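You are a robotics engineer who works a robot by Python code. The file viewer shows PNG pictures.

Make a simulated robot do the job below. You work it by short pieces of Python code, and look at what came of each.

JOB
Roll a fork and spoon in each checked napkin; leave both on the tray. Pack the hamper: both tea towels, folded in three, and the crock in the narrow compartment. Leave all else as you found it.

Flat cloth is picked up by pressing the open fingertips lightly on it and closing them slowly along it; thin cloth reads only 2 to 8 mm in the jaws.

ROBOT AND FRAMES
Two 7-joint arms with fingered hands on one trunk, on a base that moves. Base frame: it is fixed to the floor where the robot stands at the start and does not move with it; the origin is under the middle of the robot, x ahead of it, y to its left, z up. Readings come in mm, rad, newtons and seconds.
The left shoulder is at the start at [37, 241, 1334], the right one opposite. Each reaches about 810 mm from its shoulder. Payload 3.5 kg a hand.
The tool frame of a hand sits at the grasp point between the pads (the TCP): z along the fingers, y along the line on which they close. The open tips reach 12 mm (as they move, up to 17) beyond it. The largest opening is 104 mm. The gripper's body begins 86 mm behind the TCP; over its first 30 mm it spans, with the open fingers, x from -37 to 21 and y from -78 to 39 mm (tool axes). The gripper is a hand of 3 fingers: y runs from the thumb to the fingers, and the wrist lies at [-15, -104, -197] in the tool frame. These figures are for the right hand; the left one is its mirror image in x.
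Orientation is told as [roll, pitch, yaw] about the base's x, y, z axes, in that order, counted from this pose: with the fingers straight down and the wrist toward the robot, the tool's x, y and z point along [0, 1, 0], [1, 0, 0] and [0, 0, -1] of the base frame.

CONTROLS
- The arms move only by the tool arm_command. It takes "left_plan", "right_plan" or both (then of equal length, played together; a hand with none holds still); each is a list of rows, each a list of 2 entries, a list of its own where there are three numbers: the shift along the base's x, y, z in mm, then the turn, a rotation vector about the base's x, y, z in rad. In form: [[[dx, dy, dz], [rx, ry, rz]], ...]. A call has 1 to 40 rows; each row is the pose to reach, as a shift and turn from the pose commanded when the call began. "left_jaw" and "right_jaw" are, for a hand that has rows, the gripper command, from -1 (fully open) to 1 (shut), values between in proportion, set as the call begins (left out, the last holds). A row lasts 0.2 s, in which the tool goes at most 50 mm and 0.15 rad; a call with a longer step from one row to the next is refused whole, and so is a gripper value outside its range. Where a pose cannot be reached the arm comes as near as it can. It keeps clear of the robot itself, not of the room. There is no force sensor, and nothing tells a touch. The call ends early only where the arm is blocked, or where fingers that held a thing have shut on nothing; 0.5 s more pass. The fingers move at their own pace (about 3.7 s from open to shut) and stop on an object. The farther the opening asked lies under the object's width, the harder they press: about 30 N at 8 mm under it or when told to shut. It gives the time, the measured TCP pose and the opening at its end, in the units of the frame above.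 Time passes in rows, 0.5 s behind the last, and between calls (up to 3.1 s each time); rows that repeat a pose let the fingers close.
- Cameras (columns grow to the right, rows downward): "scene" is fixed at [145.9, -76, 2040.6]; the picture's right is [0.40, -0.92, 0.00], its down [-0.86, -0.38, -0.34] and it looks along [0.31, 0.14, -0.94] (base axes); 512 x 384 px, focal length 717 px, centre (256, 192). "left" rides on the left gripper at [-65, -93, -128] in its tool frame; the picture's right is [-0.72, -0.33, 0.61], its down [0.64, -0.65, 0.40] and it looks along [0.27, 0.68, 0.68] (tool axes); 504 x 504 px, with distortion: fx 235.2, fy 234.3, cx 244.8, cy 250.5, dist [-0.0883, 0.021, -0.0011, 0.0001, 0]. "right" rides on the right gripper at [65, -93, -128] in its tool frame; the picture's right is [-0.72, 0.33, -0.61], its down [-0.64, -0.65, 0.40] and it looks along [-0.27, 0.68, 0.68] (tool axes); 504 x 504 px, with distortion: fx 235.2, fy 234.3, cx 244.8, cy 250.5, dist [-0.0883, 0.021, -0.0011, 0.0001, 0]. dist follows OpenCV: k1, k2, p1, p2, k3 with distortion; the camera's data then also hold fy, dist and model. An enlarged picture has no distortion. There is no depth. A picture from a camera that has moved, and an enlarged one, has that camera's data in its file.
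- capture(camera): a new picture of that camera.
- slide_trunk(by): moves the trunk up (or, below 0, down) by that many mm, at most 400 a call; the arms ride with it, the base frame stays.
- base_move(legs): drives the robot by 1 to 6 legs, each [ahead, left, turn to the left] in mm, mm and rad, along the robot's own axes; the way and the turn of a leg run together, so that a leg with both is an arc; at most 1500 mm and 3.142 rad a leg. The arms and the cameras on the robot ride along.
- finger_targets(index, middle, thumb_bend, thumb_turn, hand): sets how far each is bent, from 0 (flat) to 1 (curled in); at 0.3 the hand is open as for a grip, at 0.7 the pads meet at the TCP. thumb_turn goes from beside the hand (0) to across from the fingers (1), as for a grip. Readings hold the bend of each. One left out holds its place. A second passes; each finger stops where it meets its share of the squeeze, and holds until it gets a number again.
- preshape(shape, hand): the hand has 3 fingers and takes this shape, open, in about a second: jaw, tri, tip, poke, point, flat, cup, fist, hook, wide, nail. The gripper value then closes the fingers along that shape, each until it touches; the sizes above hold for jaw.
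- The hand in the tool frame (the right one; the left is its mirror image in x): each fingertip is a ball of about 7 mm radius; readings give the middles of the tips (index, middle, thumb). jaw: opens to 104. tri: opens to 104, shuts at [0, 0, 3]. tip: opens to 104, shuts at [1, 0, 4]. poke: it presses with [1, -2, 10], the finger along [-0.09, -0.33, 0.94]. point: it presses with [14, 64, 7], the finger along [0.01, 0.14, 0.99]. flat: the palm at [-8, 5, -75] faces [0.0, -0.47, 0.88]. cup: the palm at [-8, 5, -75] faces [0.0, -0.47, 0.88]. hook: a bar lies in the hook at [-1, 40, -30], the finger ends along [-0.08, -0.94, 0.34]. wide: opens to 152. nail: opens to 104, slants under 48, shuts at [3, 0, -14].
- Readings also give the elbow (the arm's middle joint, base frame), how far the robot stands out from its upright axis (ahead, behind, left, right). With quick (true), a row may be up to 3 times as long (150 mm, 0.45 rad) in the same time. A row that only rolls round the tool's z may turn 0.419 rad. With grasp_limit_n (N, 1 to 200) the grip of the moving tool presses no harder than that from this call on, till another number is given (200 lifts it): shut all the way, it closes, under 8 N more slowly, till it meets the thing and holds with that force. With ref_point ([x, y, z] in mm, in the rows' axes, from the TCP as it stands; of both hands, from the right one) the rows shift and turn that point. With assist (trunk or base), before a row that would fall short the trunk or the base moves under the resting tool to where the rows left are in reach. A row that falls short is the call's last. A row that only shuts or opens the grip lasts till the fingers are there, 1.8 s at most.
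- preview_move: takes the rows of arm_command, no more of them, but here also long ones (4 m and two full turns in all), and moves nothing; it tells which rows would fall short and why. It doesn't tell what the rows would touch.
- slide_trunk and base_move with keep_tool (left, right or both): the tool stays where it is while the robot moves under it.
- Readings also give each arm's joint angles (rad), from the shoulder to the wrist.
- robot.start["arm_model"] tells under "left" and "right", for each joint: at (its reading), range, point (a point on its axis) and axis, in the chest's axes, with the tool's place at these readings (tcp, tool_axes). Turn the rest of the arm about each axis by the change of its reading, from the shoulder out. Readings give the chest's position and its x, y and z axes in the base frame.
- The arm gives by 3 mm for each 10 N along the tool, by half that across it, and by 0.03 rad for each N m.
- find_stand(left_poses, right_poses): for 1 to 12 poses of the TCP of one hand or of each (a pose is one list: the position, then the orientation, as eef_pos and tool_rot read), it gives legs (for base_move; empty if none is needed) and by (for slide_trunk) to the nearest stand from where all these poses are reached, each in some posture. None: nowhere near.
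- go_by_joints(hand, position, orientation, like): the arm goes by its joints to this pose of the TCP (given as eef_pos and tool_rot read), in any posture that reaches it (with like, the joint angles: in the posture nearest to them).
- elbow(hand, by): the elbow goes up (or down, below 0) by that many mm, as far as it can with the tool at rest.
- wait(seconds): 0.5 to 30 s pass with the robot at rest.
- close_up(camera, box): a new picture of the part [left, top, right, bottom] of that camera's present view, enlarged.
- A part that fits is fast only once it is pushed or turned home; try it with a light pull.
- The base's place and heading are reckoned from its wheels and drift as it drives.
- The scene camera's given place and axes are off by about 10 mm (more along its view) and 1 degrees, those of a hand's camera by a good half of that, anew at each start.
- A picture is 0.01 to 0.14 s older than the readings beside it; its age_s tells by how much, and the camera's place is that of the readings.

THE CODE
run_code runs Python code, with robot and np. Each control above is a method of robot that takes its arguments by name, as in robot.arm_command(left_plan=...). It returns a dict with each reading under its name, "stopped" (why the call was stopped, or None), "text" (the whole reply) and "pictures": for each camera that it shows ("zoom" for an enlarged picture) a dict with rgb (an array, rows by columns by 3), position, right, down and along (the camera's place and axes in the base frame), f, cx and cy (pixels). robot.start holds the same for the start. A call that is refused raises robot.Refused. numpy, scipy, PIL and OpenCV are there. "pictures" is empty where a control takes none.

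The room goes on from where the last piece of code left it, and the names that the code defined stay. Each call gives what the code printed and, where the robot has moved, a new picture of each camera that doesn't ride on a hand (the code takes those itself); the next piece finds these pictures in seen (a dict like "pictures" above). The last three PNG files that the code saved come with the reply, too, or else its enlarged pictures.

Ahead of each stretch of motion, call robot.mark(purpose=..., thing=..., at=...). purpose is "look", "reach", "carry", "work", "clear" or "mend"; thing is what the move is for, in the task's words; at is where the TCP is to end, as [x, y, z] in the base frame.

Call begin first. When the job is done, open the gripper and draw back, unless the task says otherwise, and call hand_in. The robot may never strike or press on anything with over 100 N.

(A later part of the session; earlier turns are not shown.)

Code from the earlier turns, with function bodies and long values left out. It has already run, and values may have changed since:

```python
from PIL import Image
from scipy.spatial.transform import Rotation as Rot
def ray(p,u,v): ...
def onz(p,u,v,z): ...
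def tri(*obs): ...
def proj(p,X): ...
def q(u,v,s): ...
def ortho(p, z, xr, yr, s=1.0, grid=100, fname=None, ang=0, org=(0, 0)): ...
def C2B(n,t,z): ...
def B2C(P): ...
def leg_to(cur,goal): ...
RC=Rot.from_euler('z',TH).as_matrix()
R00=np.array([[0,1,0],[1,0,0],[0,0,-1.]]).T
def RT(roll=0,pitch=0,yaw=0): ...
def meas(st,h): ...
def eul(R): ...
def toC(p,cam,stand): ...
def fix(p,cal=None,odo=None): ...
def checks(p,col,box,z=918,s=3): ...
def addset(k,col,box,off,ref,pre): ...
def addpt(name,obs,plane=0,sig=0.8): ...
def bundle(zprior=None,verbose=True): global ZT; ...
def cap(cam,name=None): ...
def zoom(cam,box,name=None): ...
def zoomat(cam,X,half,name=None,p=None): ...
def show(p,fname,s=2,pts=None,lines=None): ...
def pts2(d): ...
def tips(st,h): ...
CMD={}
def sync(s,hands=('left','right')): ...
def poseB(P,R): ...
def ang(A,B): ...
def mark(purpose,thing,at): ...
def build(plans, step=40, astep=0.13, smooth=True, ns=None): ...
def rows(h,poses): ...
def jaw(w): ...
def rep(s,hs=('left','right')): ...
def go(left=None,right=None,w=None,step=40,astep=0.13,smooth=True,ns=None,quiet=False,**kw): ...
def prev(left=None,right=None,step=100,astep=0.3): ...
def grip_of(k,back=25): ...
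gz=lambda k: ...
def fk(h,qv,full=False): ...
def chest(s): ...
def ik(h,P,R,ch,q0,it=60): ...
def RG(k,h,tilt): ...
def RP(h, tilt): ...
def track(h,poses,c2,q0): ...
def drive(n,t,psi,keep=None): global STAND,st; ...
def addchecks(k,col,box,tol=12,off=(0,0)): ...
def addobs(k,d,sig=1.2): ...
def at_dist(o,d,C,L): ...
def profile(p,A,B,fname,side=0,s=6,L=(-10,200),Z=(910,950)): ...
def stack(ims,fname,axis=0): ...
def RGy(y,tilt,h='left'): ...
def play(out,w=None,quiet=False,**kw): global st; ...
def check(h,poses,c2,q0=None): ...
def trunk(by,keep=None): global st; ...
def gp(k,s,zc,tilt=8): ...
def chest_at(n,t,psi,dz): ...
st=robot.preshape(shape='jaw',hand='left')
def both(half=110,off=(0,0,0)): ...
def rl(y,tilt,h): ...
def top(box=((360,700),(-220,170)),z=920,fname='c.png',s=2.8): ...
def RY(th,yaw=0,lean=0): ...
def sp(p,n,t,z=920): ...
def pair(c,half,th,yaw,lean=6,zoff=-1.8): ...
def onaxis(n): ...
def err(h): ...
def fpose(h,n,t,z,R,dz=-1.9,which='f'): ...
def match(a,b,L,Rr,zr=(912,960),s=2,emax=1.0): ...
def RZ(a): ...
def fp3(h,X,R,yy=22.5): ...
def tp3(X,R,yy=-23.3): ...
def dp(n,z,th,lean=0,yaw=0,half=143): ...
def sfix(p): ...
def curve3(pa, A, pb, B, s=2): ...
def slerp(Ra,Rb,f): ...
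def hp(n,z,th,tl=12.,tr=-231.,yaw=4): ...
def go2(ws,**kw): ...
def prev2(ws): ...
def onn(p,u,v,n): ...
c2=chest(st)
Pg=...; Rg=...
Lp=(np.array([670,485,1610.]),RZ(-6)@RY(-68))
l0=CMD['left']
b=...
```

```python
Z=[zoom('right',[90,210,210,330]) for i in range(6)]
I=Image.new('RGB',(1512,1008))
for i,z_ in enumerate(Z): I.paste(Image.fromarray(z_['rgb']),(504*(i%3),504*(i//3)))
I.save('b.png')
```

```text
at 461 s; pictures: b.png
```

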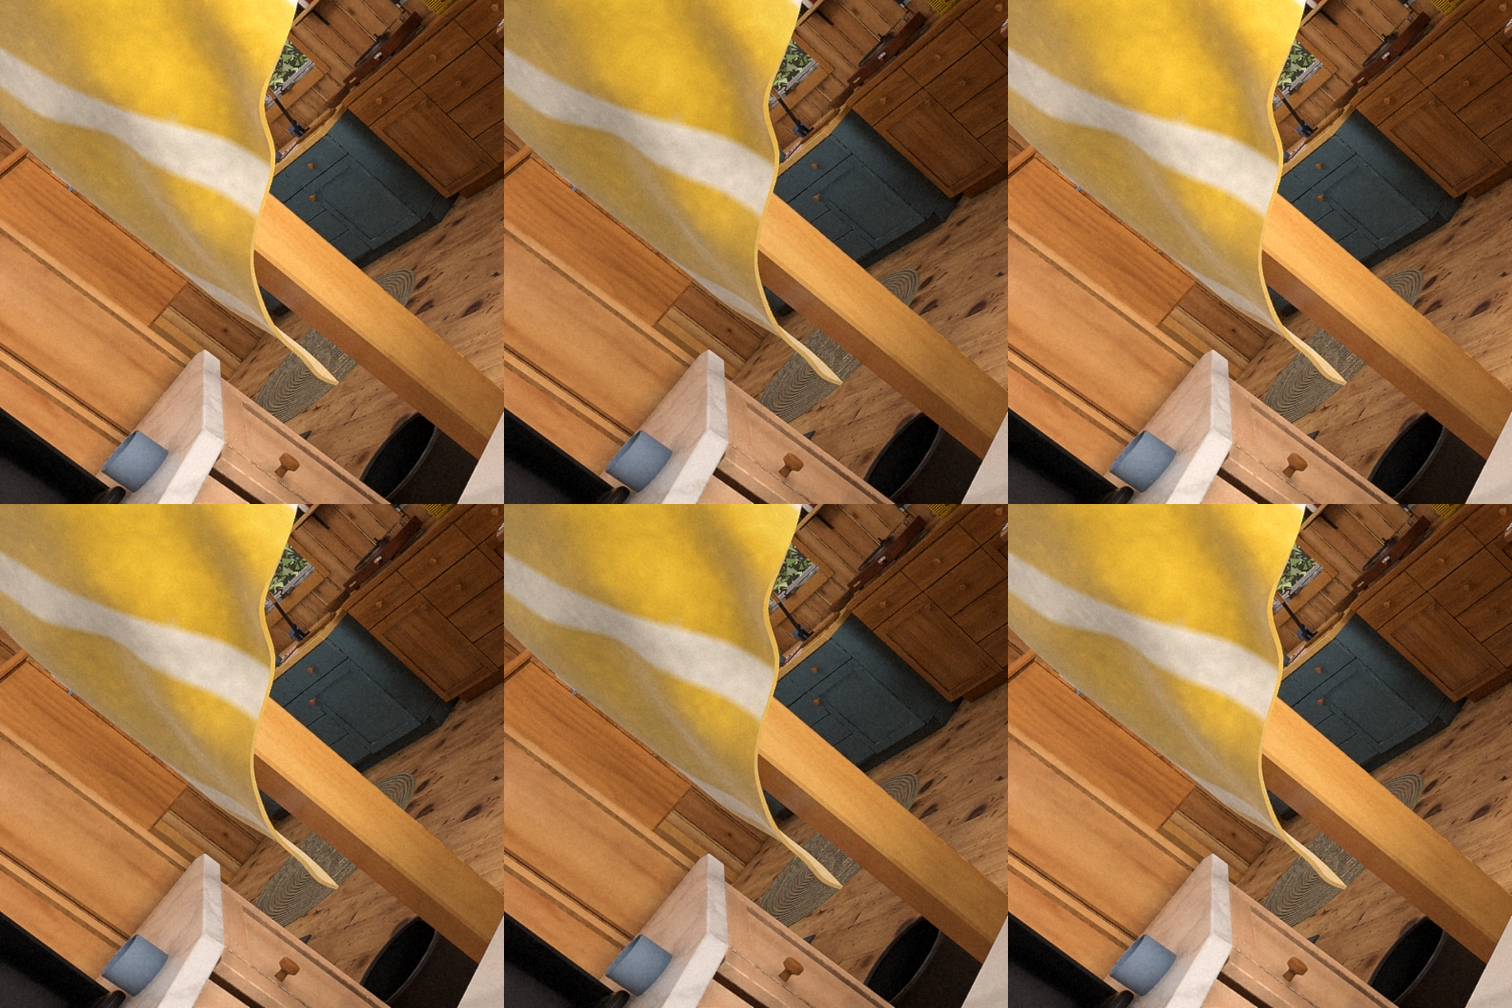

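```python
v1=zoom('right',[90,210,210,330],'K7a');show(v1,'a.png')
o,d=ray(v1,*q(670,766,2));print(d,np.degrees(np.arctan2(-d[0],d[1])),[(o+d*(tt-o[1])/d[1]).round(0).tolist() for tt in (470,500,530)])
tip=o+d*(505-o[1])/d[1];yaw=np.degrees(np.arctan2(-d[0],d[1]))
Rg=RZ(yaw)@RY(0,0,110);Pp=tip+[0,0,45]-115*Rg[:,2];print(Pp)
r=prev(right=[(Pp,Rg)])
if 'every row' in r['text']:
    mark('reach','yellow tea towel, lowest corner',tip+[0,0,26])
    ok=go(right=[(Pp,Rg)],w=34,step=25)
    v2=zoomat('right',tip+[0,0,30],60,'K7b');show(v2,'b.png',pts=tips(st,'right'))
```

```text
[ 0.408  0.878 -0.249] -24.89780297982527 [[598.0, 470.0, 1102.0], [611.0, 500.0, 1094.0], [625.0, 530.0, 1085.0]]
[ 568.324  406.979 1097.748]
3 rows: every row is in reach
right fingertips at the last pose, as now bent (base frame): [[277.0, 655.0, 1105.0], [276.0, 660.0, 1089.0], [233.0, 650.0, 1099.0]]
right [ 568.5  406.1 1097.9] [109.9   0.1 -25.1] err [ 0.2 -0.9  0.2] w 34.0 tips [[6.1, 23.8, 4.2], [-10.9, 24.3, 4.1], [-1.1, -24.4, 2.9]]
at 463 s; pictures: scene, a.png, b.png
```

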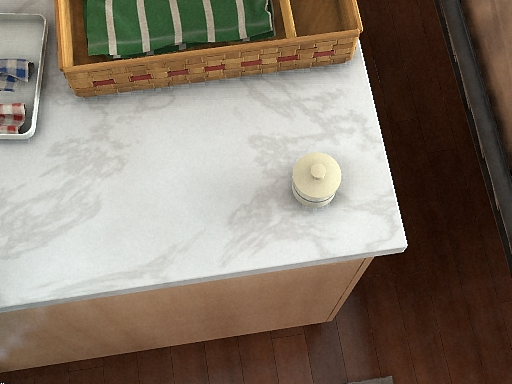

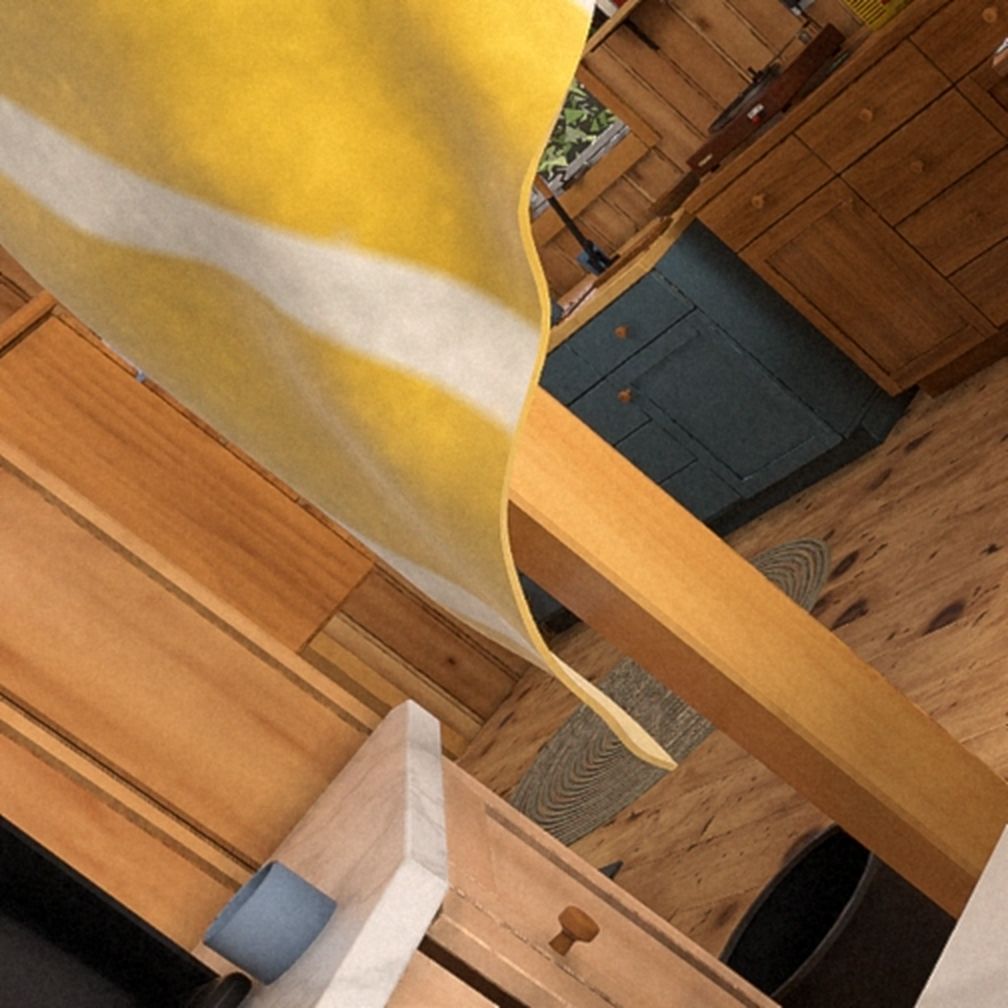

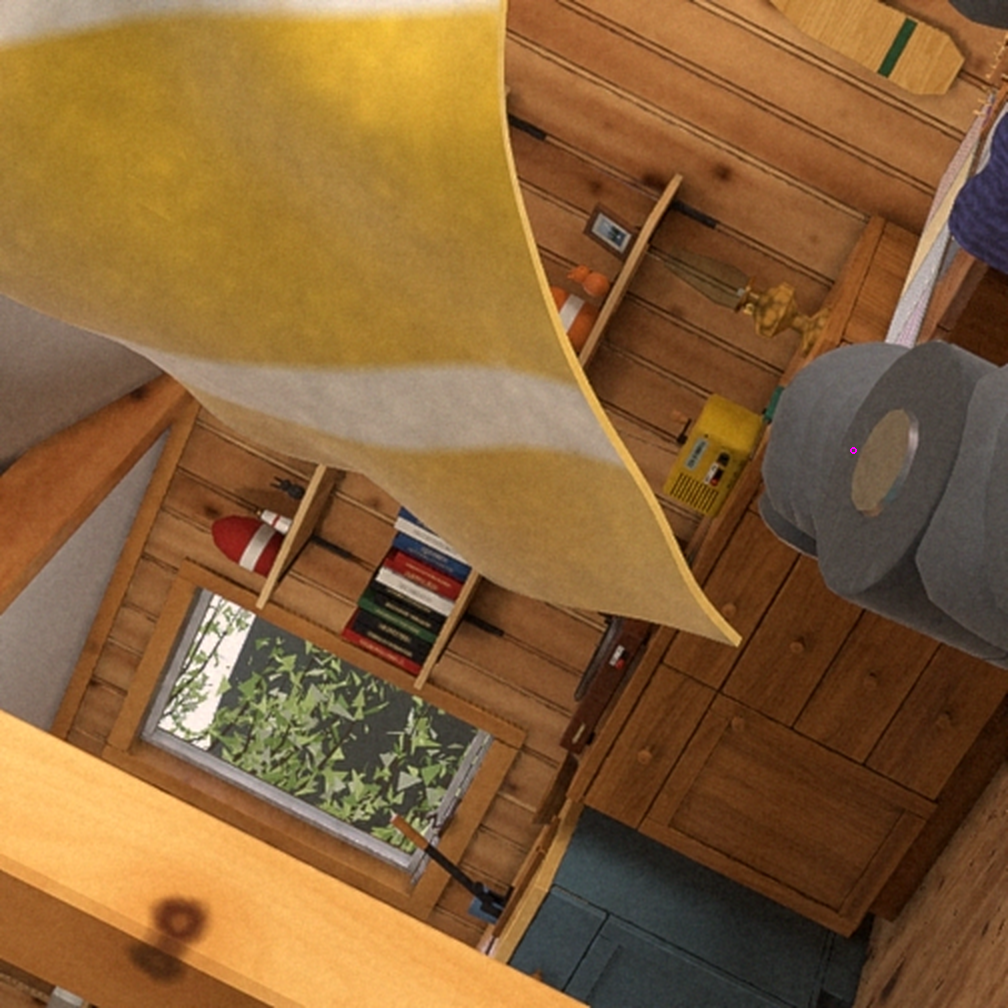

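```python
tip,e=tri((v1,*q(673,766,2)),(v2,*q(737,643,2)));print(tip,e)
print('short edge');curve3(v2,[(700,595),(660,520),(625,462),(578,375),(530,240),(505,100),(503,10)],v1,[(673,766),(640,755),(600,712),(550,660),(525,610),(507,540),(508,480),(520,430),(545,340)])
print('long edge');curve3(v2,[(640,620),(520,592),(440,528),(350,468)],v1,[(673,766),(640,725),(590,685),(553,655),(480,590),(400,520)])
for uv in [(520,592),(440,528),(350,468),(200,400)]:
    o,d=ray(v2,*q(*uv,2));nrm=RZ(-25)@[1,0,0];print((o+d*((tip-o)@nrm)/(d@nrm)).round(0))
```

```text
[ 620.821  519.381 1087.542] [0.0, 0.0]
short edge
(700, 595) [([613.0, 507.0, 1096.0], np.float64(0.0), [643.0, 756.0])]
(660, 520) [([608.0, 493.0, 1105.0], np.float64(0.1), [617.0, 730.0])]
(625, 462) [([605.0, 485.0, 1113.0], np.float64(0.0), [591.0, 703.0])]
(578, 375) [([599.0, 472.0, 1122.0], np.float64(0.1), [559.0, 669.0])]
(530, 240) [([594.0, 453.0, 1133.0], np.float64(0.0), [527.0, 613.0])]
(505, 100) [([589.0, 435.0, 1141.0], np.float64(0.0), [513.0, 564.0]), ([608.0, 450.0, 1146.0], np.float64(1.6), [513.0, 459.0]), ([612.0, 453.0, 1146.0], np.float64(1.6), [518.0, 440.0]), ([617.0, 457.0, 1147.0], np.float64(1.7), [523.0, 418.0]), ([626.0, 463.0, 1149.0], np.float64(1.7), [533.0, 383.0])]
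(503, 10) [([582.0, 421.0, 1144.0], np.float64(0.0), [511.0, 557.0]), ([596.0, 431.0, 1147.0], np.float64(1.2), [510.0, 470.0]), ([601.0, 434.0, 1148.0], np.float64(1.3), [517.0, 444.0]), ([605.0, 437.0, 1149.0], np.float64(1.3), [522.0, 424.0]), ([612.0, 442.0, 1151.0], np.float64(1.3), [531.0, 390.0]), ([620.0, 447.0, 1152.0], np.float64(1.3), [541.0, 356.0])]
long edge
(640, 620) [([629.0, 532.0, 1100.0], np.float64(0.1), [609.0, 700.0])]
(520, 592) [([636.0, 546.0, 1117.0], np.float64(0.1), [520.0, 626.0])]
(440, 528) [([634.0, 539.0, 1132.0], np.float64(0.1), [461.0, 573.0])]
(350, 468) [([631.0, 533.0, 1146.0], np.float64(0.7), [400.0, 520.0])]
[ 630.  539. 1117.]
[ 626.  531. 1131.]
[ 624.  526. 1145.]
[ 625.  528. 1168.]
at 463 s; pictures: none, as the robot has not moved
```

```python
Rg=RZ(-27)@RY(0,0,115);G=np.array([620,515.3,1113]);P=G-3.5*Rg[:,2]
Rw=[(P-50*Rg[:,2]+[0,0,4],Rg),(P,Rg)]
r=prev(right=Rw)
if 'every row' in r['text']:
    ok=go(right=Rw,step=[25,14])
    v3=zoomat('right',G,60,'K8');show(v3,'a.png',pts=list(tips(st,'right'))+[tip])
```

```text
2 rows: every row is in reach
right fingertips at the last pose, as now bent (base frame): [[264.0, 769.0, 1118.0], [263.0, 776.0, 1103.0], [215.0, 766.0, 1112.0]]
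right [ 618.7  511.1 1110.8] [114.9   0.2 -26.9] err [ 0.1 -1.4 -0.7] w 34.0 tips [[6.1, 23.8, 4.2], [-10.9, 24.3, 4.1], [0.0, -24.7, 2.4]]
at 467 s; pictures: scene, a.png
```

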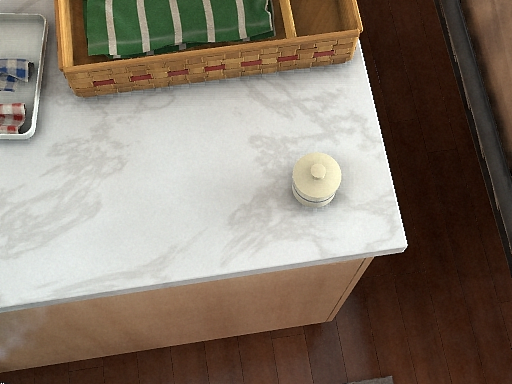

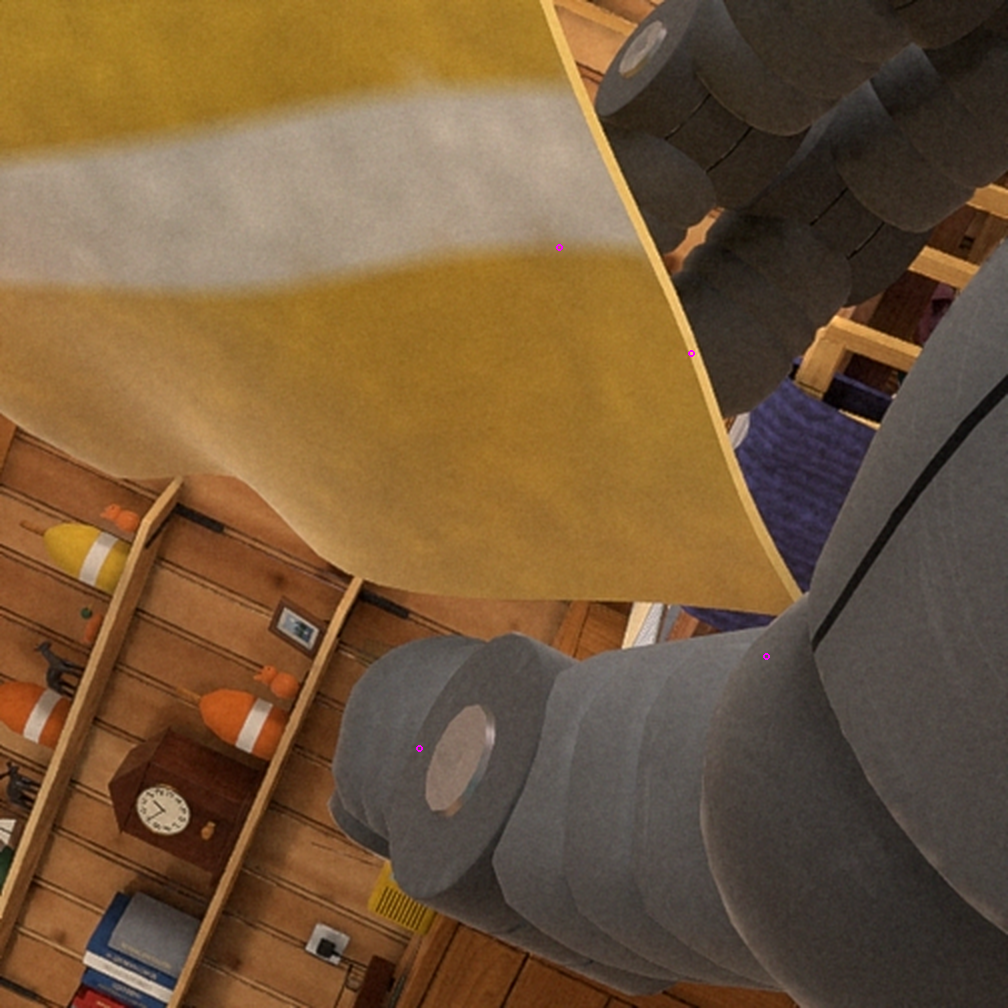

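```python
t2,e=tri((v1,*q(673,766,2)),(v2,*q(737,643,2)),(v3,*q(808,612,2)));print(t2,e)
t3,e=tri((v1,*q(673,766,2)),(v3,*q(808,612,2)));print(t3,e)
print(tri((v1,*q(591,703,2)),(v3,*q(645,255,2))))
Pm,Rm=meas(st,'right');print((t2-Pm)@Rm,(t3-Pm)@Rm)
```

```text
[ 616.943  512.815 1088.225] [1.5, 1.7, 1.8]
[ 617.475  512.027 1088.265] [1.4, 1.4]
(array([ 603.839,  482.821, 1112.477]), [0.7, 0.7])
[-20.801  -2.232  -8.826] [-20.568  -1.4    -9.227]
at 467 s; pictures: none, as the robot has not moved
```

```python
P2=CMD['right'][0]+Rg@[6.7,-1,-6.4]
ok=go(right=[(P2,Rg),(P2,Rg)],w=0,ns=[1,6],grasp_limit_n=14,smooth=False)
v4=zoomat('right',P2,60,'K9');show(v4,'a.png',pts=list(tips(st,'right')))
b=cap('right','K9r');show(b,'b.png')
```

```text
right [ 613.7  504.6 1114.1] [114.9   0.1 -26.9] err [-0.  -0.7 -0.8] w 0.0 tips [[6.6, 5.7, 5.5], [-11.2, 2.3, 4.3], [0.2, -8.9, 4.2]]
at 470 s; pictures: scene, a.png, b.png
```

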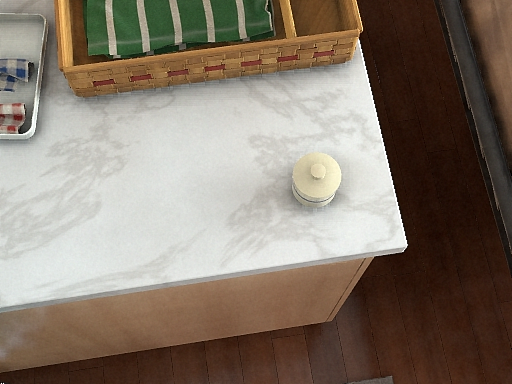

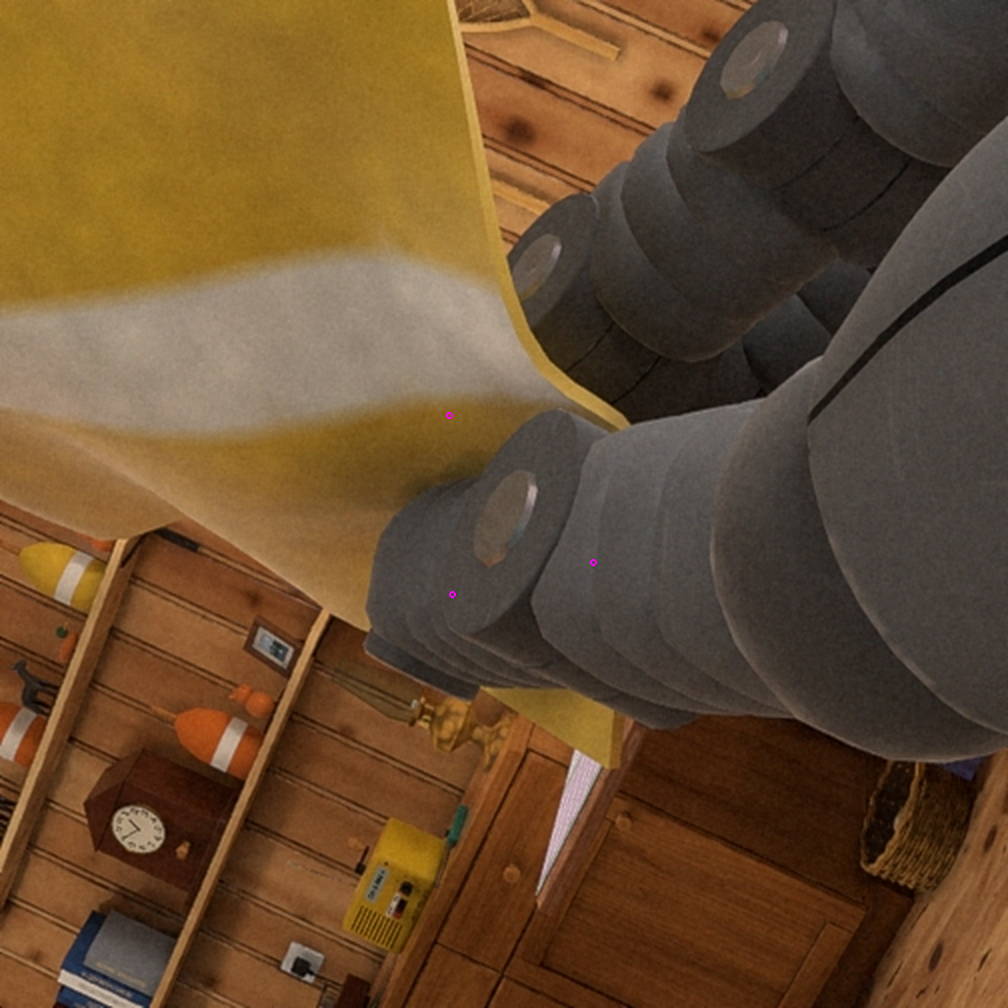

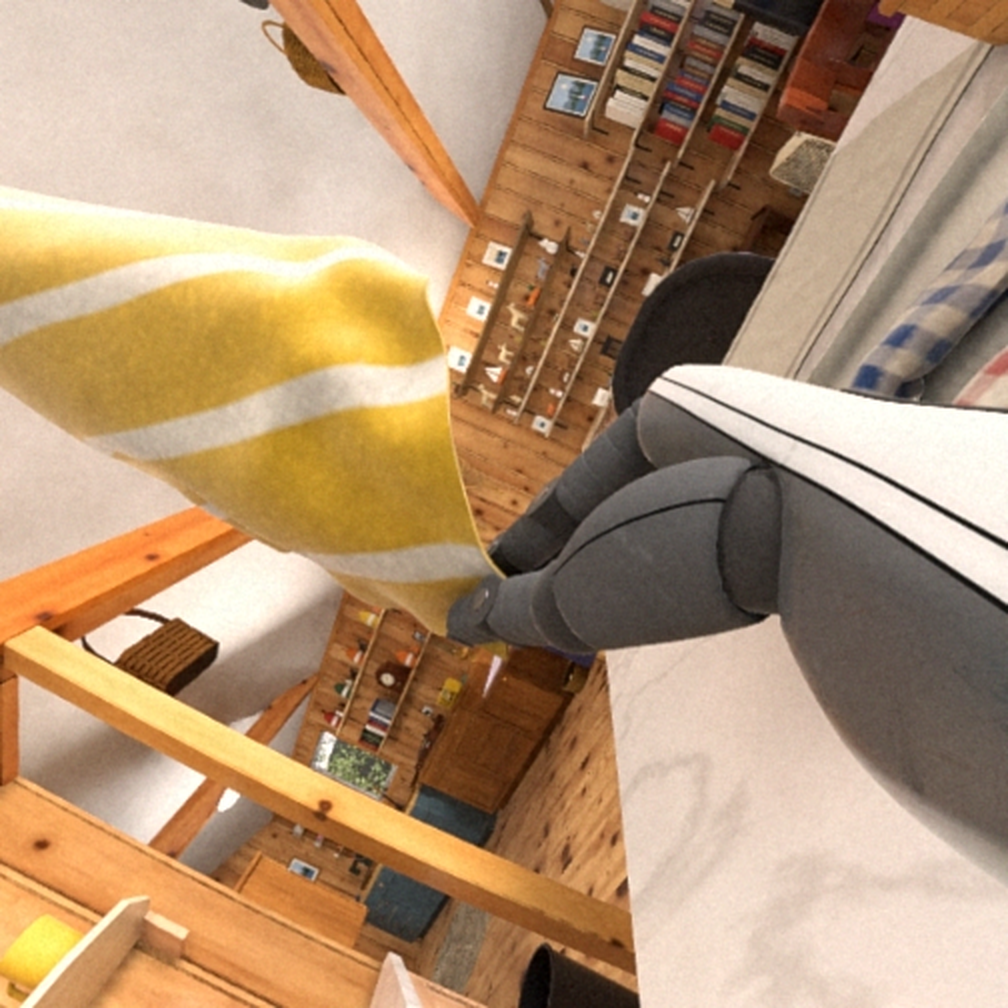

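```python
r0=CMD['right'];l0=CMD['left'];RRh=RZ(15)@RY(-65);RLm=RZ(-15)@RY(-35,0,-15)
Rw=[(np.array([625,450,1230.]),slerp(r0[1],RRh,.3)),(np.array([615,415,1400.]),slerp(r0[1],RRh,.68)),(np.array([600,420,1560.]),RRh)]
Lw=[(np.array([700,590,1540.]),slerp(l0[1],RLm,.25)),(np.array([715,650,1410.]),slerp(l0[1],RLm,.6)),(np.array([715,620,1260.]),RLm)]
r=prev(left=Lw,right=Rw)
if 'every row' in r['text']:
    mark('carry','yellow tea towel: hang it from its corner',Rw[-1][0])
    ok=go(left=Lw,right=Rw,step=30)
    a=cap('left','K10l');b=cap('right','K10r');show(a,'a.png');show(b,'b.png')
```

```text
8 rows: right hand would fall short: row 5, 6, 7, 8 (row 5: joint 3, 5 at its end (1 is at the shoulder); short by 44.0 mm and 0.175 rad; another posture of the arm reaches the last pose; with assist the robot looks for a place from which the rows are in reach)
left fingertips at the last pose, as now bent (base frame): [[267.0, 903.0, 1260.0], [267.0, 919.0, 1255.0], [260.0, 905.0, 1253.0]]
right fingertips at the last pose, as now bent (base frame): [[278.0, 684.0, 1563.0], [286.0, 675.0, 1559.0], [276.0, 679.0, 1550.0]]
at 471 s; pictures: scene
```

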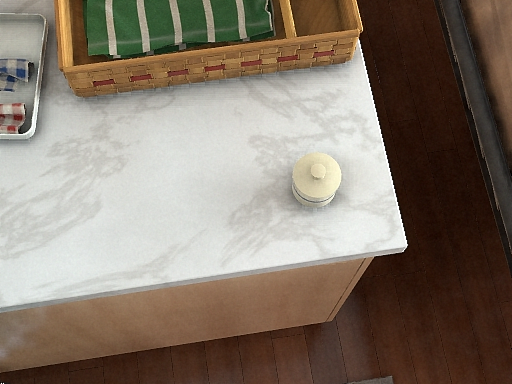

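```python
print(st['right_joint angles'],RC.T@np.array(st['right_elbow']))
def pv(left=None,right=None,step=45,astep=.15):
    pl={h:v for h,v in (('left',left),('right',right)) if v is not None};out=build(pl,step,astep,False)
    return robot.preview_move(**{h+'_plan':rows(h,out[h]) for h in out})['text'].split('\n')[0],len(list(out.values())[0])
V={'a':[(np.array([640,460,1190.]),RZ(-10)@RY(-10,0,70)),(np.array([680,425,1370.]),RZ(10)@RY(-45,0,25)),(np.array([620,420,1560.]),RRh)],
   'b':[(np.array([660,470,1200.]),slerp(r0[1],RRh,.4)),(np.array([700,440,1370.]),slerp(r0[1],RRh,.8)),(np.array([620,420,1560.]),RRh)],
   'c':[(np.array([640,480,1160.]),RZ(0)@RY(0,0,70)),(np.array([680,430,1350.]),RZ(15)@RY(-35,0,30)),(np.array([620,420,1560.]),RRh)]}
for k,v in V.items(): print(k,pv(right=v))
```

```text
[0.056, -0.026, -0.332, 1.789, 2.604, -0.148, -0.768] [179.928 306.442 987.   ]
a ('right hand would fall short: row 12, 13, 14, 15, 16, 17, 18 (row 12: joint 3, 5 at its end (1 is at the shoulder); short by 10.0 mm and 0.052 rad; another posture of the arm reaches the last pose; with assist the robot looks for a place from which the rows are in reach)', 18)
b ('right hand would fall short: row 11, 12, 13, 14, 15, 16, 17 (row 11: joint 5 at its end (1 is at the shoulder); short by 17.0 mm and 0.07 rad; another posture of the arm reaches the last pose; with assist the robot looks for a place from which the rows are in reach)', 17)
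c ('right hand would fall short: row 14, 15, 16, 17, 18 (row 14: joint 3, 5 at its end (1 is at the shoulder); short by 10.0 mm and 0.035 rad; another posture of the arm reaches the last pose; with assist the robot looks for a place from which the rows are in reach)', 18)
at 471 s; pictures: scene
```

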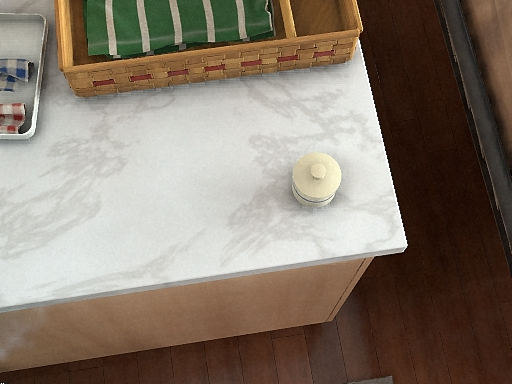

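```python
def trace(h,ws,q0):
    out=build({h:ws},30,.1,False)[h];qq=np.array(q0);res=[]
    for i,(P,R) in enumerate(out):
        r=ik(h,P,R,c2,qq,40);qq=r[0]
        if i%3==2 or i==len(out)-1: res.append((qq.round(1).tolist(),round(r[1])))
    return res
c2=chest(st)
V={'d':[(np.array([610,480,1120.]),RZ(-5)@RY(0,0,100)),(np.array([610,440,1170.]),RZ(10)@RY(0,0,65)),(np.array([660,420,1340.]),RZ(15)@RY(-35,0,25)),(np.array([620,420,1560.]),RRh)],
   'e':[(np.array([590,470,1110.]),RZ(-10)@RY(0,0,85)),(np.array([600,420,1130.]),RZ(0)@RY(0,0,45)),(np.array([660,420,1320.]),RZ(10)@RY(-35,0,10)),(np.array([620,420,1560.]),RRh)],
   'f':[(np.array([600,480,1110.]),RZ(-25)@RY(0,0,80)),(np.array([620,420,1150.]),RZ(-10)@RY(-10,0,40)),(np.array([680,420,1340.]),RZ(10)@RY(-40,0,10)),(np.array([620,420,1560.]),RRh)],
   'g':[(np.array([600,470,1130.]),RZ(0)@RY(0,0,85)),(np.array([590,400,1220.]),RZ(10)@RY(-15,0,45)),(np.array([620,390,1400.]),RZ(15)@RY(-50,0,10)),(np.array([600,400,1560.]),RRh)]}
for k,v in V.items(): print(k,pv(right=v));print('   ',trace('right',v,st['right_joint angles']))
```

```text
d ('right hand would fall short: row 16, 17, 18, 19, 20, 21 (row 16: joint 3, 5 at its end (1 is at the shoulder); short by 25.0 mm and 0.14 rad; another posture of the arm reaches the last pose; with assist the robot looks for a place from which the rows are in reach)', 21)
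    [([0.3, 0.4, -0.6, 1.9, 2.7, -0.0, -0.5], 0), ([0.6, 0.8, -0.9, 1.9, 2.8, -0.1, -0.3], 0), ([1.2, 1.0, -1.4, 1.9, 2.8, -0.1, -0.1], 0), ([1.8, 1.0, -2.0, 1.9, 2.8, -0.2, 0.1], 0), ([2.2, 0.9, -2.3, 1.9, 2.7, -0.1, 0.1], 0), ([2.5, 0.8, -2.5, 2.0, 2.7, 0.0, 0.1], 0), ([2.7, 0.7, -2.5, 1.9, 2.8, 0.1, -0.1], 5), ([2.8, 0.7, -2.5, 1.9, 2.8, 0.2, -0.2], 17), ([2.9, 0.7, -2.5, 1.9, 2.8, 0.3, -0.3], 28), ([2.9, 0.6, -2.5, 1.9, 2.8, 0.5, -0.4], 50)]
e ('right hand would fall short: row 10, 11, 12, 13, 14, 15, 16, 17, 18, 19, 20, 21, 22 (row 10: joint 3, 5 at its end (1 is at the shoulder); short by 9.0 mm and 0.122 rad; another posture of the arm reaches the last pose; with assist the robot looks for a place from which the rows are in reach)', 22)
    [([0.2, 0.4, -0.5, 2.0, 2.7, 0.1, -0.6], 0), ([0.5, 0.8, -0.8, 2.1, 2.8, 0.3, -0.5], 0), ([1.2, 1.0, -1.6, 2.1, 2.8, 0.3, -0.2], 0), ([2.0, 0.9, -2.3, 2.1, 2.8, 0.3, 0.1], 0), ([2.2, 0.8, -2.5, 2.0, 2.8, 0.1, 0.1], 13), ([2.4, 0.8, -2.5, 2.0, 2.8, 0.2, -0.1], 26), ([2.5, 0.7, -2.5, 1.9, 2.8, 0.2, -0.2], 34), ([2.6, 0.7, -2.5, 1.9, 2.8, 0.3, -0.4], 38), ([2.7, 0.7, -2.5, 1.9, 2.8, 0.3, -0.4], 39), ([2.9, 0.7, -2.5, 1.9, 2.8, 0.4, -0.4], 38), ([2.9, 0.6, -2.5, 1.9, 2.8, 0.5, -0.4], 50)]
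f ('right hand would fall short: row 8, 9, 10, 11, 12, 13, 14, 15, 16, 17, 18, 19, 20, 21 (row 8: joint 3, 5 at its end (1 is at the shoulder); short by 5.0 mm and 0.052 rad; another posture of the arm reaches the last pose; with assist the robot looks for a place from which the rows are in reach)', 21)
    [([0.2, 0.3, -0.5, 2.0, 2.7, 0.3, -0.7], 0), ([0.4, 0.6, -0.8, 2.2, 2.8, 0.6, -0.7], 0), ([1.7, 0.9, -2.1, 2.2, 2.8, 0.9, 0.1], 0), ([2.1, 0.7, -2.5, 2.2, 2.8, 0.8, 0.2], 9), ([2.2, 0.8, -2.5, 2.1, 2.8, 0.5, -0.0], 25), ([2.4, 0.8, -2.5, 2.1, 2.8, 0.5, -0.2], 32), ([2.5, 0.7, -2.5, 2.0, 2.8, 0.4, -0.3], 33), ([2.6, 0.7, -2.5, 1.9, 2.8, 0.4, -0.4], 33), ([2.8, 0.7, -2.5, 1.9, 2.8, 0.4, -0.4], 36), ([2.9, 0.7, -2.5, 1.9, 2.8, 0.4, -0.4], 38), ([2.9, 0.6, -2.5, 1.9, 2.8, 0.5, -0.4], 50)]
g ('right hand would fall short: row 10, 11, 12, 13, 14, 15, 16, 17, 18, 19, 20 (row 10: joint 3, 5 at its end (1 is at the shoulder); short by 4.0 mm and 0.017 rad; another posture of the arm reaches the last pose; with assist the robot looks for a place from which the rows are in reach)', 20)
    [([0.2, 0.4, -0.6, 1.9, 2.7, 0.1, -0.6], 0), ([0.6, 0.8, -0.9, 2.0, 2.8, 0.1, -0.4], 0), ([1.1, 1.0, -1.3, 2.0, 2.8, 0.0, -0.2], 0), ([1.8, 1.1, -2.0, 2.1, 2.8, 0.1, -0.1], 0), ([2.4, 1.0, -2.5, 2.1, 2.8, 0.0, -0.1], 0), ([2.6, 1.0, -2.5, 2.1, 2.8, 0.1, -0.2], 15), ([2.7, 0.9, -2.5, 2.1, 2.8, 0.2, -0.3], 25), ([2.7, 0.9, -2.5, 2.1, 2.8, 0.4, -0.5], 30), ([2.9, 0.8, -2.5, 2.1, 2.8, 0.4, -0.5], 34), ([2.9, 0.8, -2.5, 2.0, 2.8, 0.5, -0.5], 50), ([2.9, 0.7, -2.5, 2.0, 2.8, 0.6, -0.5], 62)]
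at 471 s; pictures: scene
```

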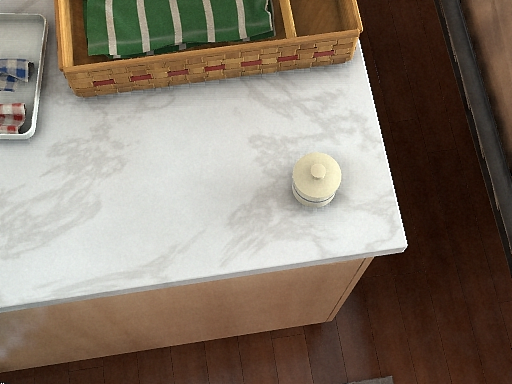

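```python
Ph=np.array([610,410,1550.]);k=ik('right',Ph,RRh,c2,[1.7,.6,-.8,2.1,.4,-1.5,1.0],200);qf=k[0];print(qf.round(2),k[1],k[3].round(0))
q0=np.array(st['right_joint angles'])
for f in np.linspace(0,1,11):
    p,T,pts,axs=fk('right',q0+(qf-q0)*f,True);P=c2[0]+c2[1]@p;R=c2[1]@T
    print(round(f,1),P.round(0),'z',R[:,2].round(2),'x',R[:,0].round(2),'elbow',(c2[0]+c2[1]@pts[3]).round(0))
```

```text
[ 1.78  0.6  -0.73  2.05  0.54 -1.37  0.89] 0.07293320214383507 [ 412.  136. 1345.]
0.0 [ 614.  505. 1114.] z [0.41 0.81 0.42] x [-0.19 -0.38  0.91] elbow [180. 306. 987.]
0.1 [ 603.  529. 1199.] z [0.18 0.89 0.43] x [-0.4  -0.33  0.85] elbow [231. 289. 995.]
0.2 [ 577.  555. 1258.] z [-0.03  0.95  0.31] x [-0.57 -0.27  0.77] elbow [ 280.  271. 1012.]
0.3 [ 551.  577. 1293.] z [-0.17  0.98  0.1 ] x [-0.71 -0.19  0.68] elbow [ 324.  254. 1038.]
0.4 [ 536.  592. 1308.] z [-0.2   0.97 -0.15] x [-0.81 -0.08  0.58] elbow [ 363.  236. 1072.]
0.5 [ 537.  595. 1316.] z [-0.13  0.91 -0.4 ] x [-0.88  0.08  0.46] elbow [ 394.  219. 1113.]
0.6 [ 554.  584. 1328.] z [ 0.04  0.81 -0.59] x [-0.91  0.28  0.32] elbow [ 416.  202. 1158.]
0.7 [ 581.  558. 1355.] z [ 0.25  0.68 -0.69] x [-0.86  0.49  0.17] elbow [ 429.  185. 1206.]
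0.8 [ 608.  519. 1402.] z [ 0.49  0.54 -0.69] x [-0.72  0.7   0.03] elbow [ 433.  168. 1254.]
0.9 [ 621.  468. 1469.] z [ 0.7   0.39 -0.6 ] x [-0.5   0.86 -0.03] elbow [ 427.  152. 1301.]
1.0 [ 610.  410. 1550.] z [ 0.88  0.23 -0.42] x [-0.26  0.97  0.  ] elbow [ 412.  136. 1345.]
at 471 s; pictures: none, as the robot has not moved
```

```python
def bpose(P,R): return [float(v) for v in RC@np.array(P,float)],[float(v) for v in Rot.from_matrix(RC@R@R00.T).as_euler('xyz')]
print(bpose(*meas(st,'right')),st['right_eef_pos'],st['right_tool_rot'])
Lw=[(np.array([720,630,1540.]),RZ(-8)@RY(-58)),(np.array([740,715,1420.]),RZ(-10)@RY(-48))]
print(pv(left=Lw))
mark('carry','yellow tea towel: hang it from its corner',Ph)
ok=go(left=Lw,step=32)
if ok:
    pos,ori=bpose(Ph,RRh)
    st=robot.go_by_joints(hand='right',position=pos,orientation=ori,like=[float(v) for v in qf]);sync(st,['right']);rep(st);print(st['right_joint angles'])
    a=cap('left','K10l');b=cap('right','K10r');show(a,'a.png');show(b,'b.png')
```

```text
([239.89999999999998, 757.4, 1114.1], [2.005, 0.0020000000000000018, 0.10599999999999987]) [239.9, 757.4, 1114.1] [2.005, 0.002, 0.106]
('every row is in reach', 8)
left [ 739.6  713.8 1419.7] [  0.1 -48.1 -10.1] err [-0.4 -1.2 -0.3] w 0.0 tips [[-6.1, 2.1, 3.1], [11.6, 2.7, 5.8], [-1.4, -6.9, 4.0]]
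left [ 739.8  713.2 1420.1] [  0.1 -48.  -10.1] err [-0.2 -1.8  0.1] w 0.0 tips [[-6.1, 2.1, 3.1], [11.6, 2.7, 5.8], [-1.4, -6.9, 4.0]]
right [ 610.3  409.6 1549.2] [ -0.4 -65.   15.4] err [0. 0. 0.] w 0.0 tips [[2.3, 3.8, 4.2], [-9.9, 0.9, 5.3], [-0.2, -7.9, 5.1]]
[1.99, 0.745, -1.019, 2.051, 0.614, -1.243, 1.087]
at 480 s; pictures: scene, a.png, b.png
```

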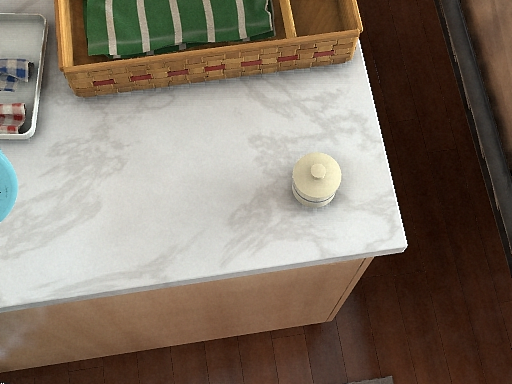

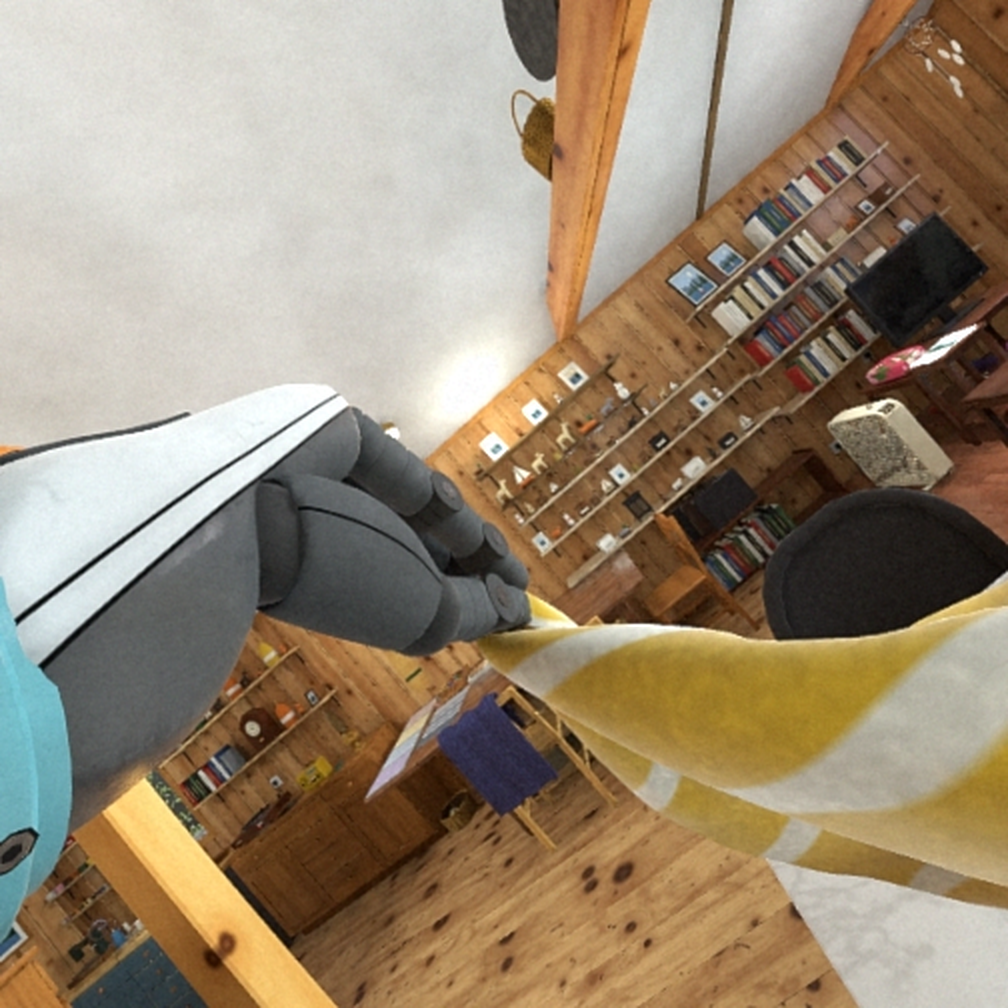

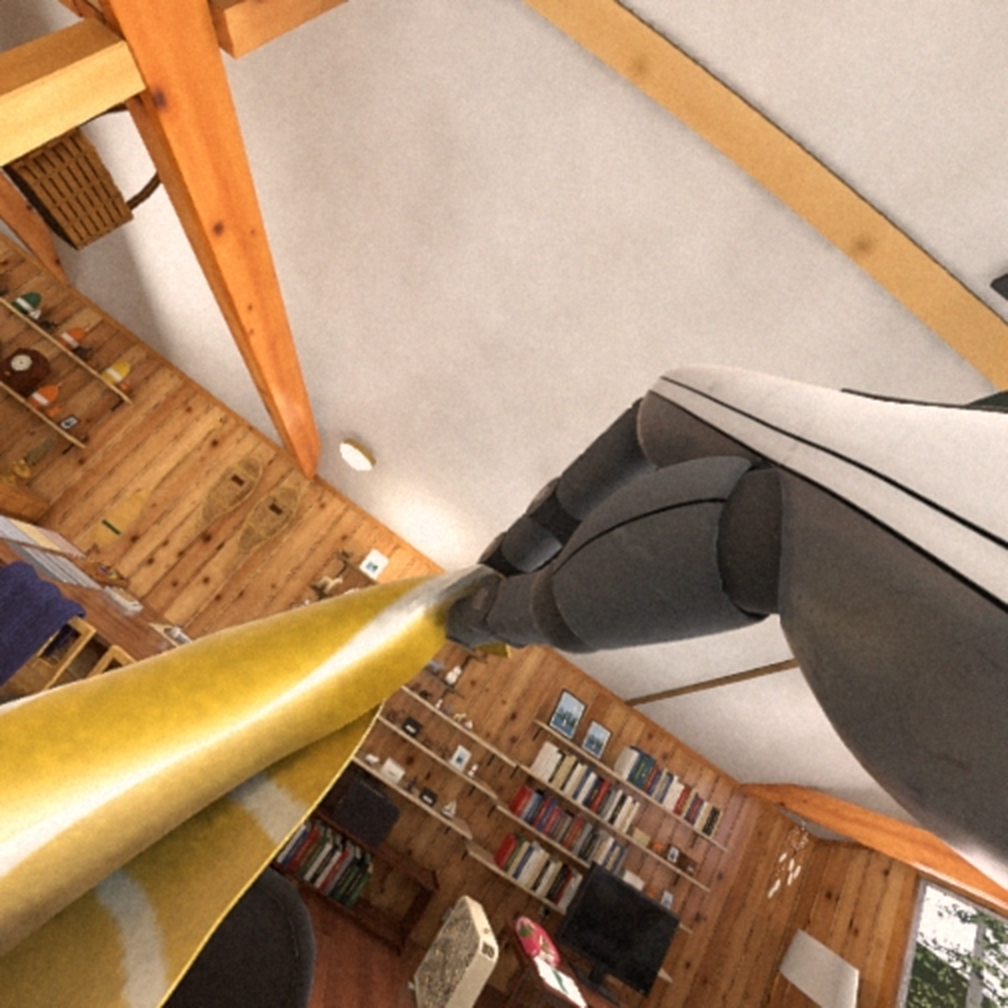

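```python
RLs=RZ(0)@RY(0,0,-86);Rm_=RZ(-10)@RY(-30,0,-20)
L1=[(np.array([700,620,1240.]),Rm_)]
L2=[(np.array([690,625,1240.]),Rm_),(np.array([640,680,1260.]),slerp(Rm_,RLs,.55)),(np.array([590,640,1265.]),RLs)]
print(pv(left=L1+L2))
ok=go(left=L1,step=32)
mark('clear','yellow tea towel: let the fold go',L2[-1][0])
ok=go(left=L2,w=34,ns=[3,0,0],step=30)
for i in range(3): a=cap('left','K11l')
b=cap('right','K11r');show(a,'a.png');show(b,'b.png')
```

```text
('every row is in reach', 15)
left [ 699.6  618.5 1240.2] [-19.8 -30.1 -10. ] err [-0.4 -1.5  0.2] w 0.0 tips [[-6.1, 2.1, 3.1], [11.6, 2.7, 5.8], [-1.4, -6.9, 4.0]]
left [ 589.7  638.8 1265.5] [-85.9  -0.1   0.1] err [-0.3 -1.2  0.5] w 32.7 tips [[-6.1, 23.7, 3.9], [10.4, 24.0, 4.4], [-0.4, -25.0, 3.0]]
at 488 s; pictures: scene, a.png, b.png
```

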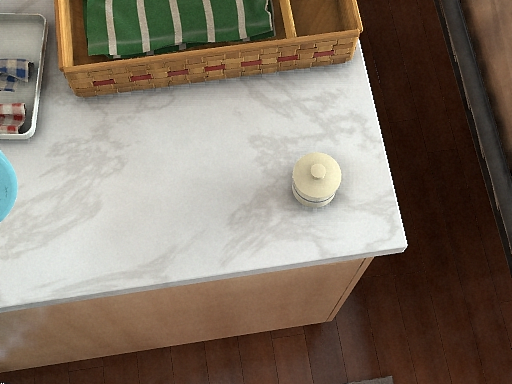

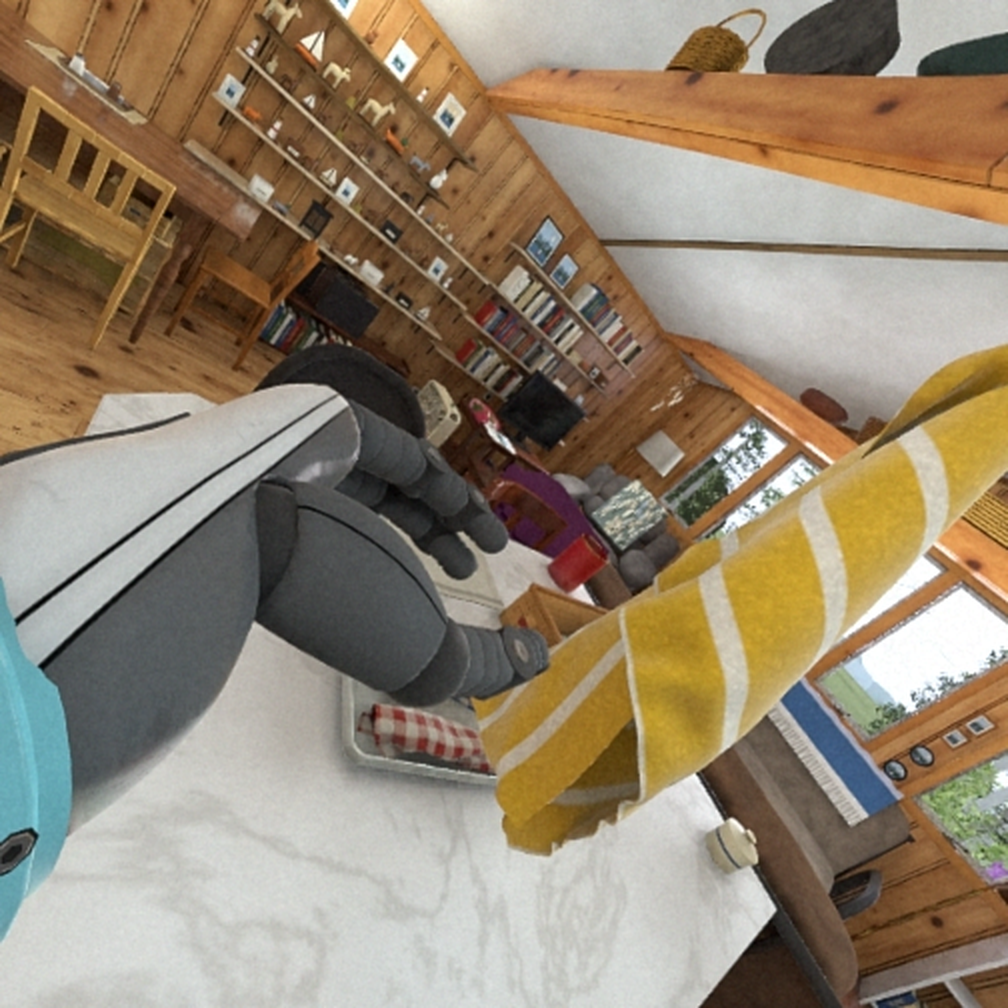

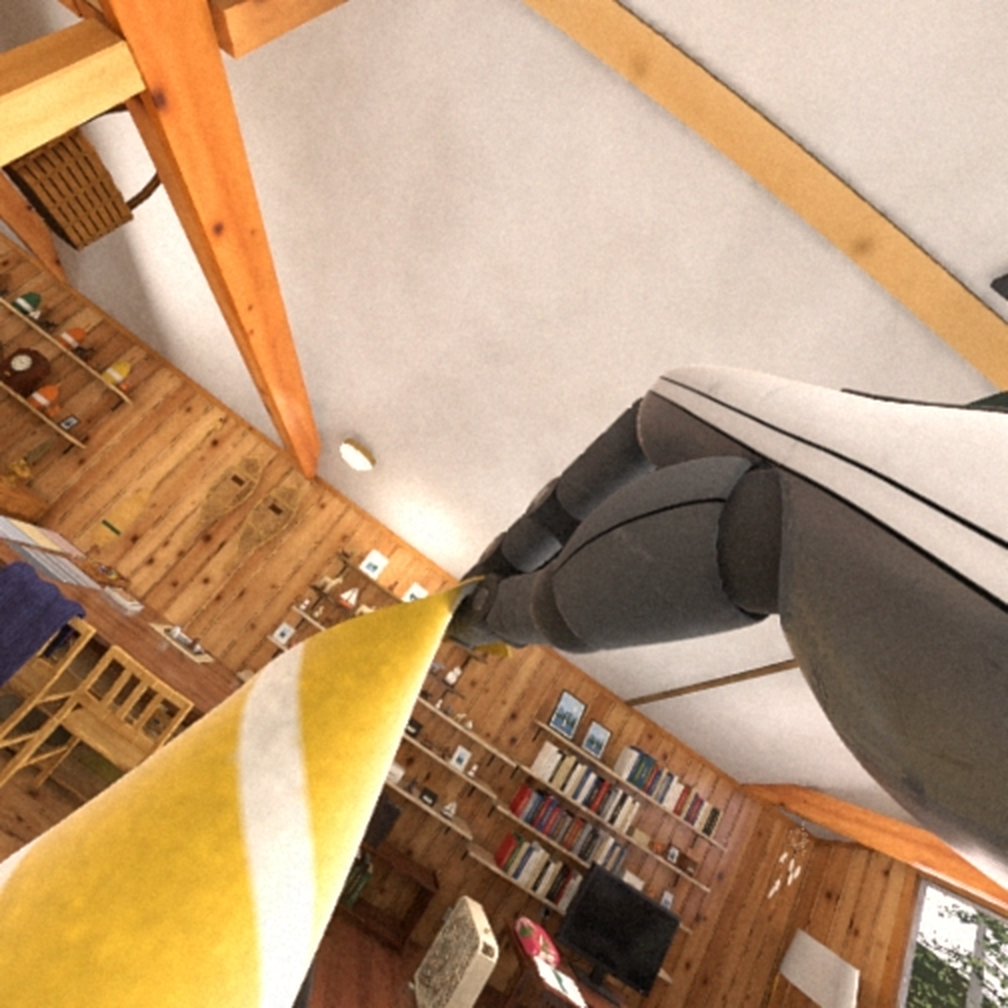

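```python
a=cap('left','K12l');z1=zoom('left',[270,170,504,404],'K12zl');show(z1,'a.png')
z2=zoom('right',[110,250,280,420],'K12zr');show(z2,'b.png')
z3=zoom('left',[400,130,504,234],'K12zl2');show(z3,'c.png')
```

```text
at 493 s; pictures: a.png, b.png, c.png
```

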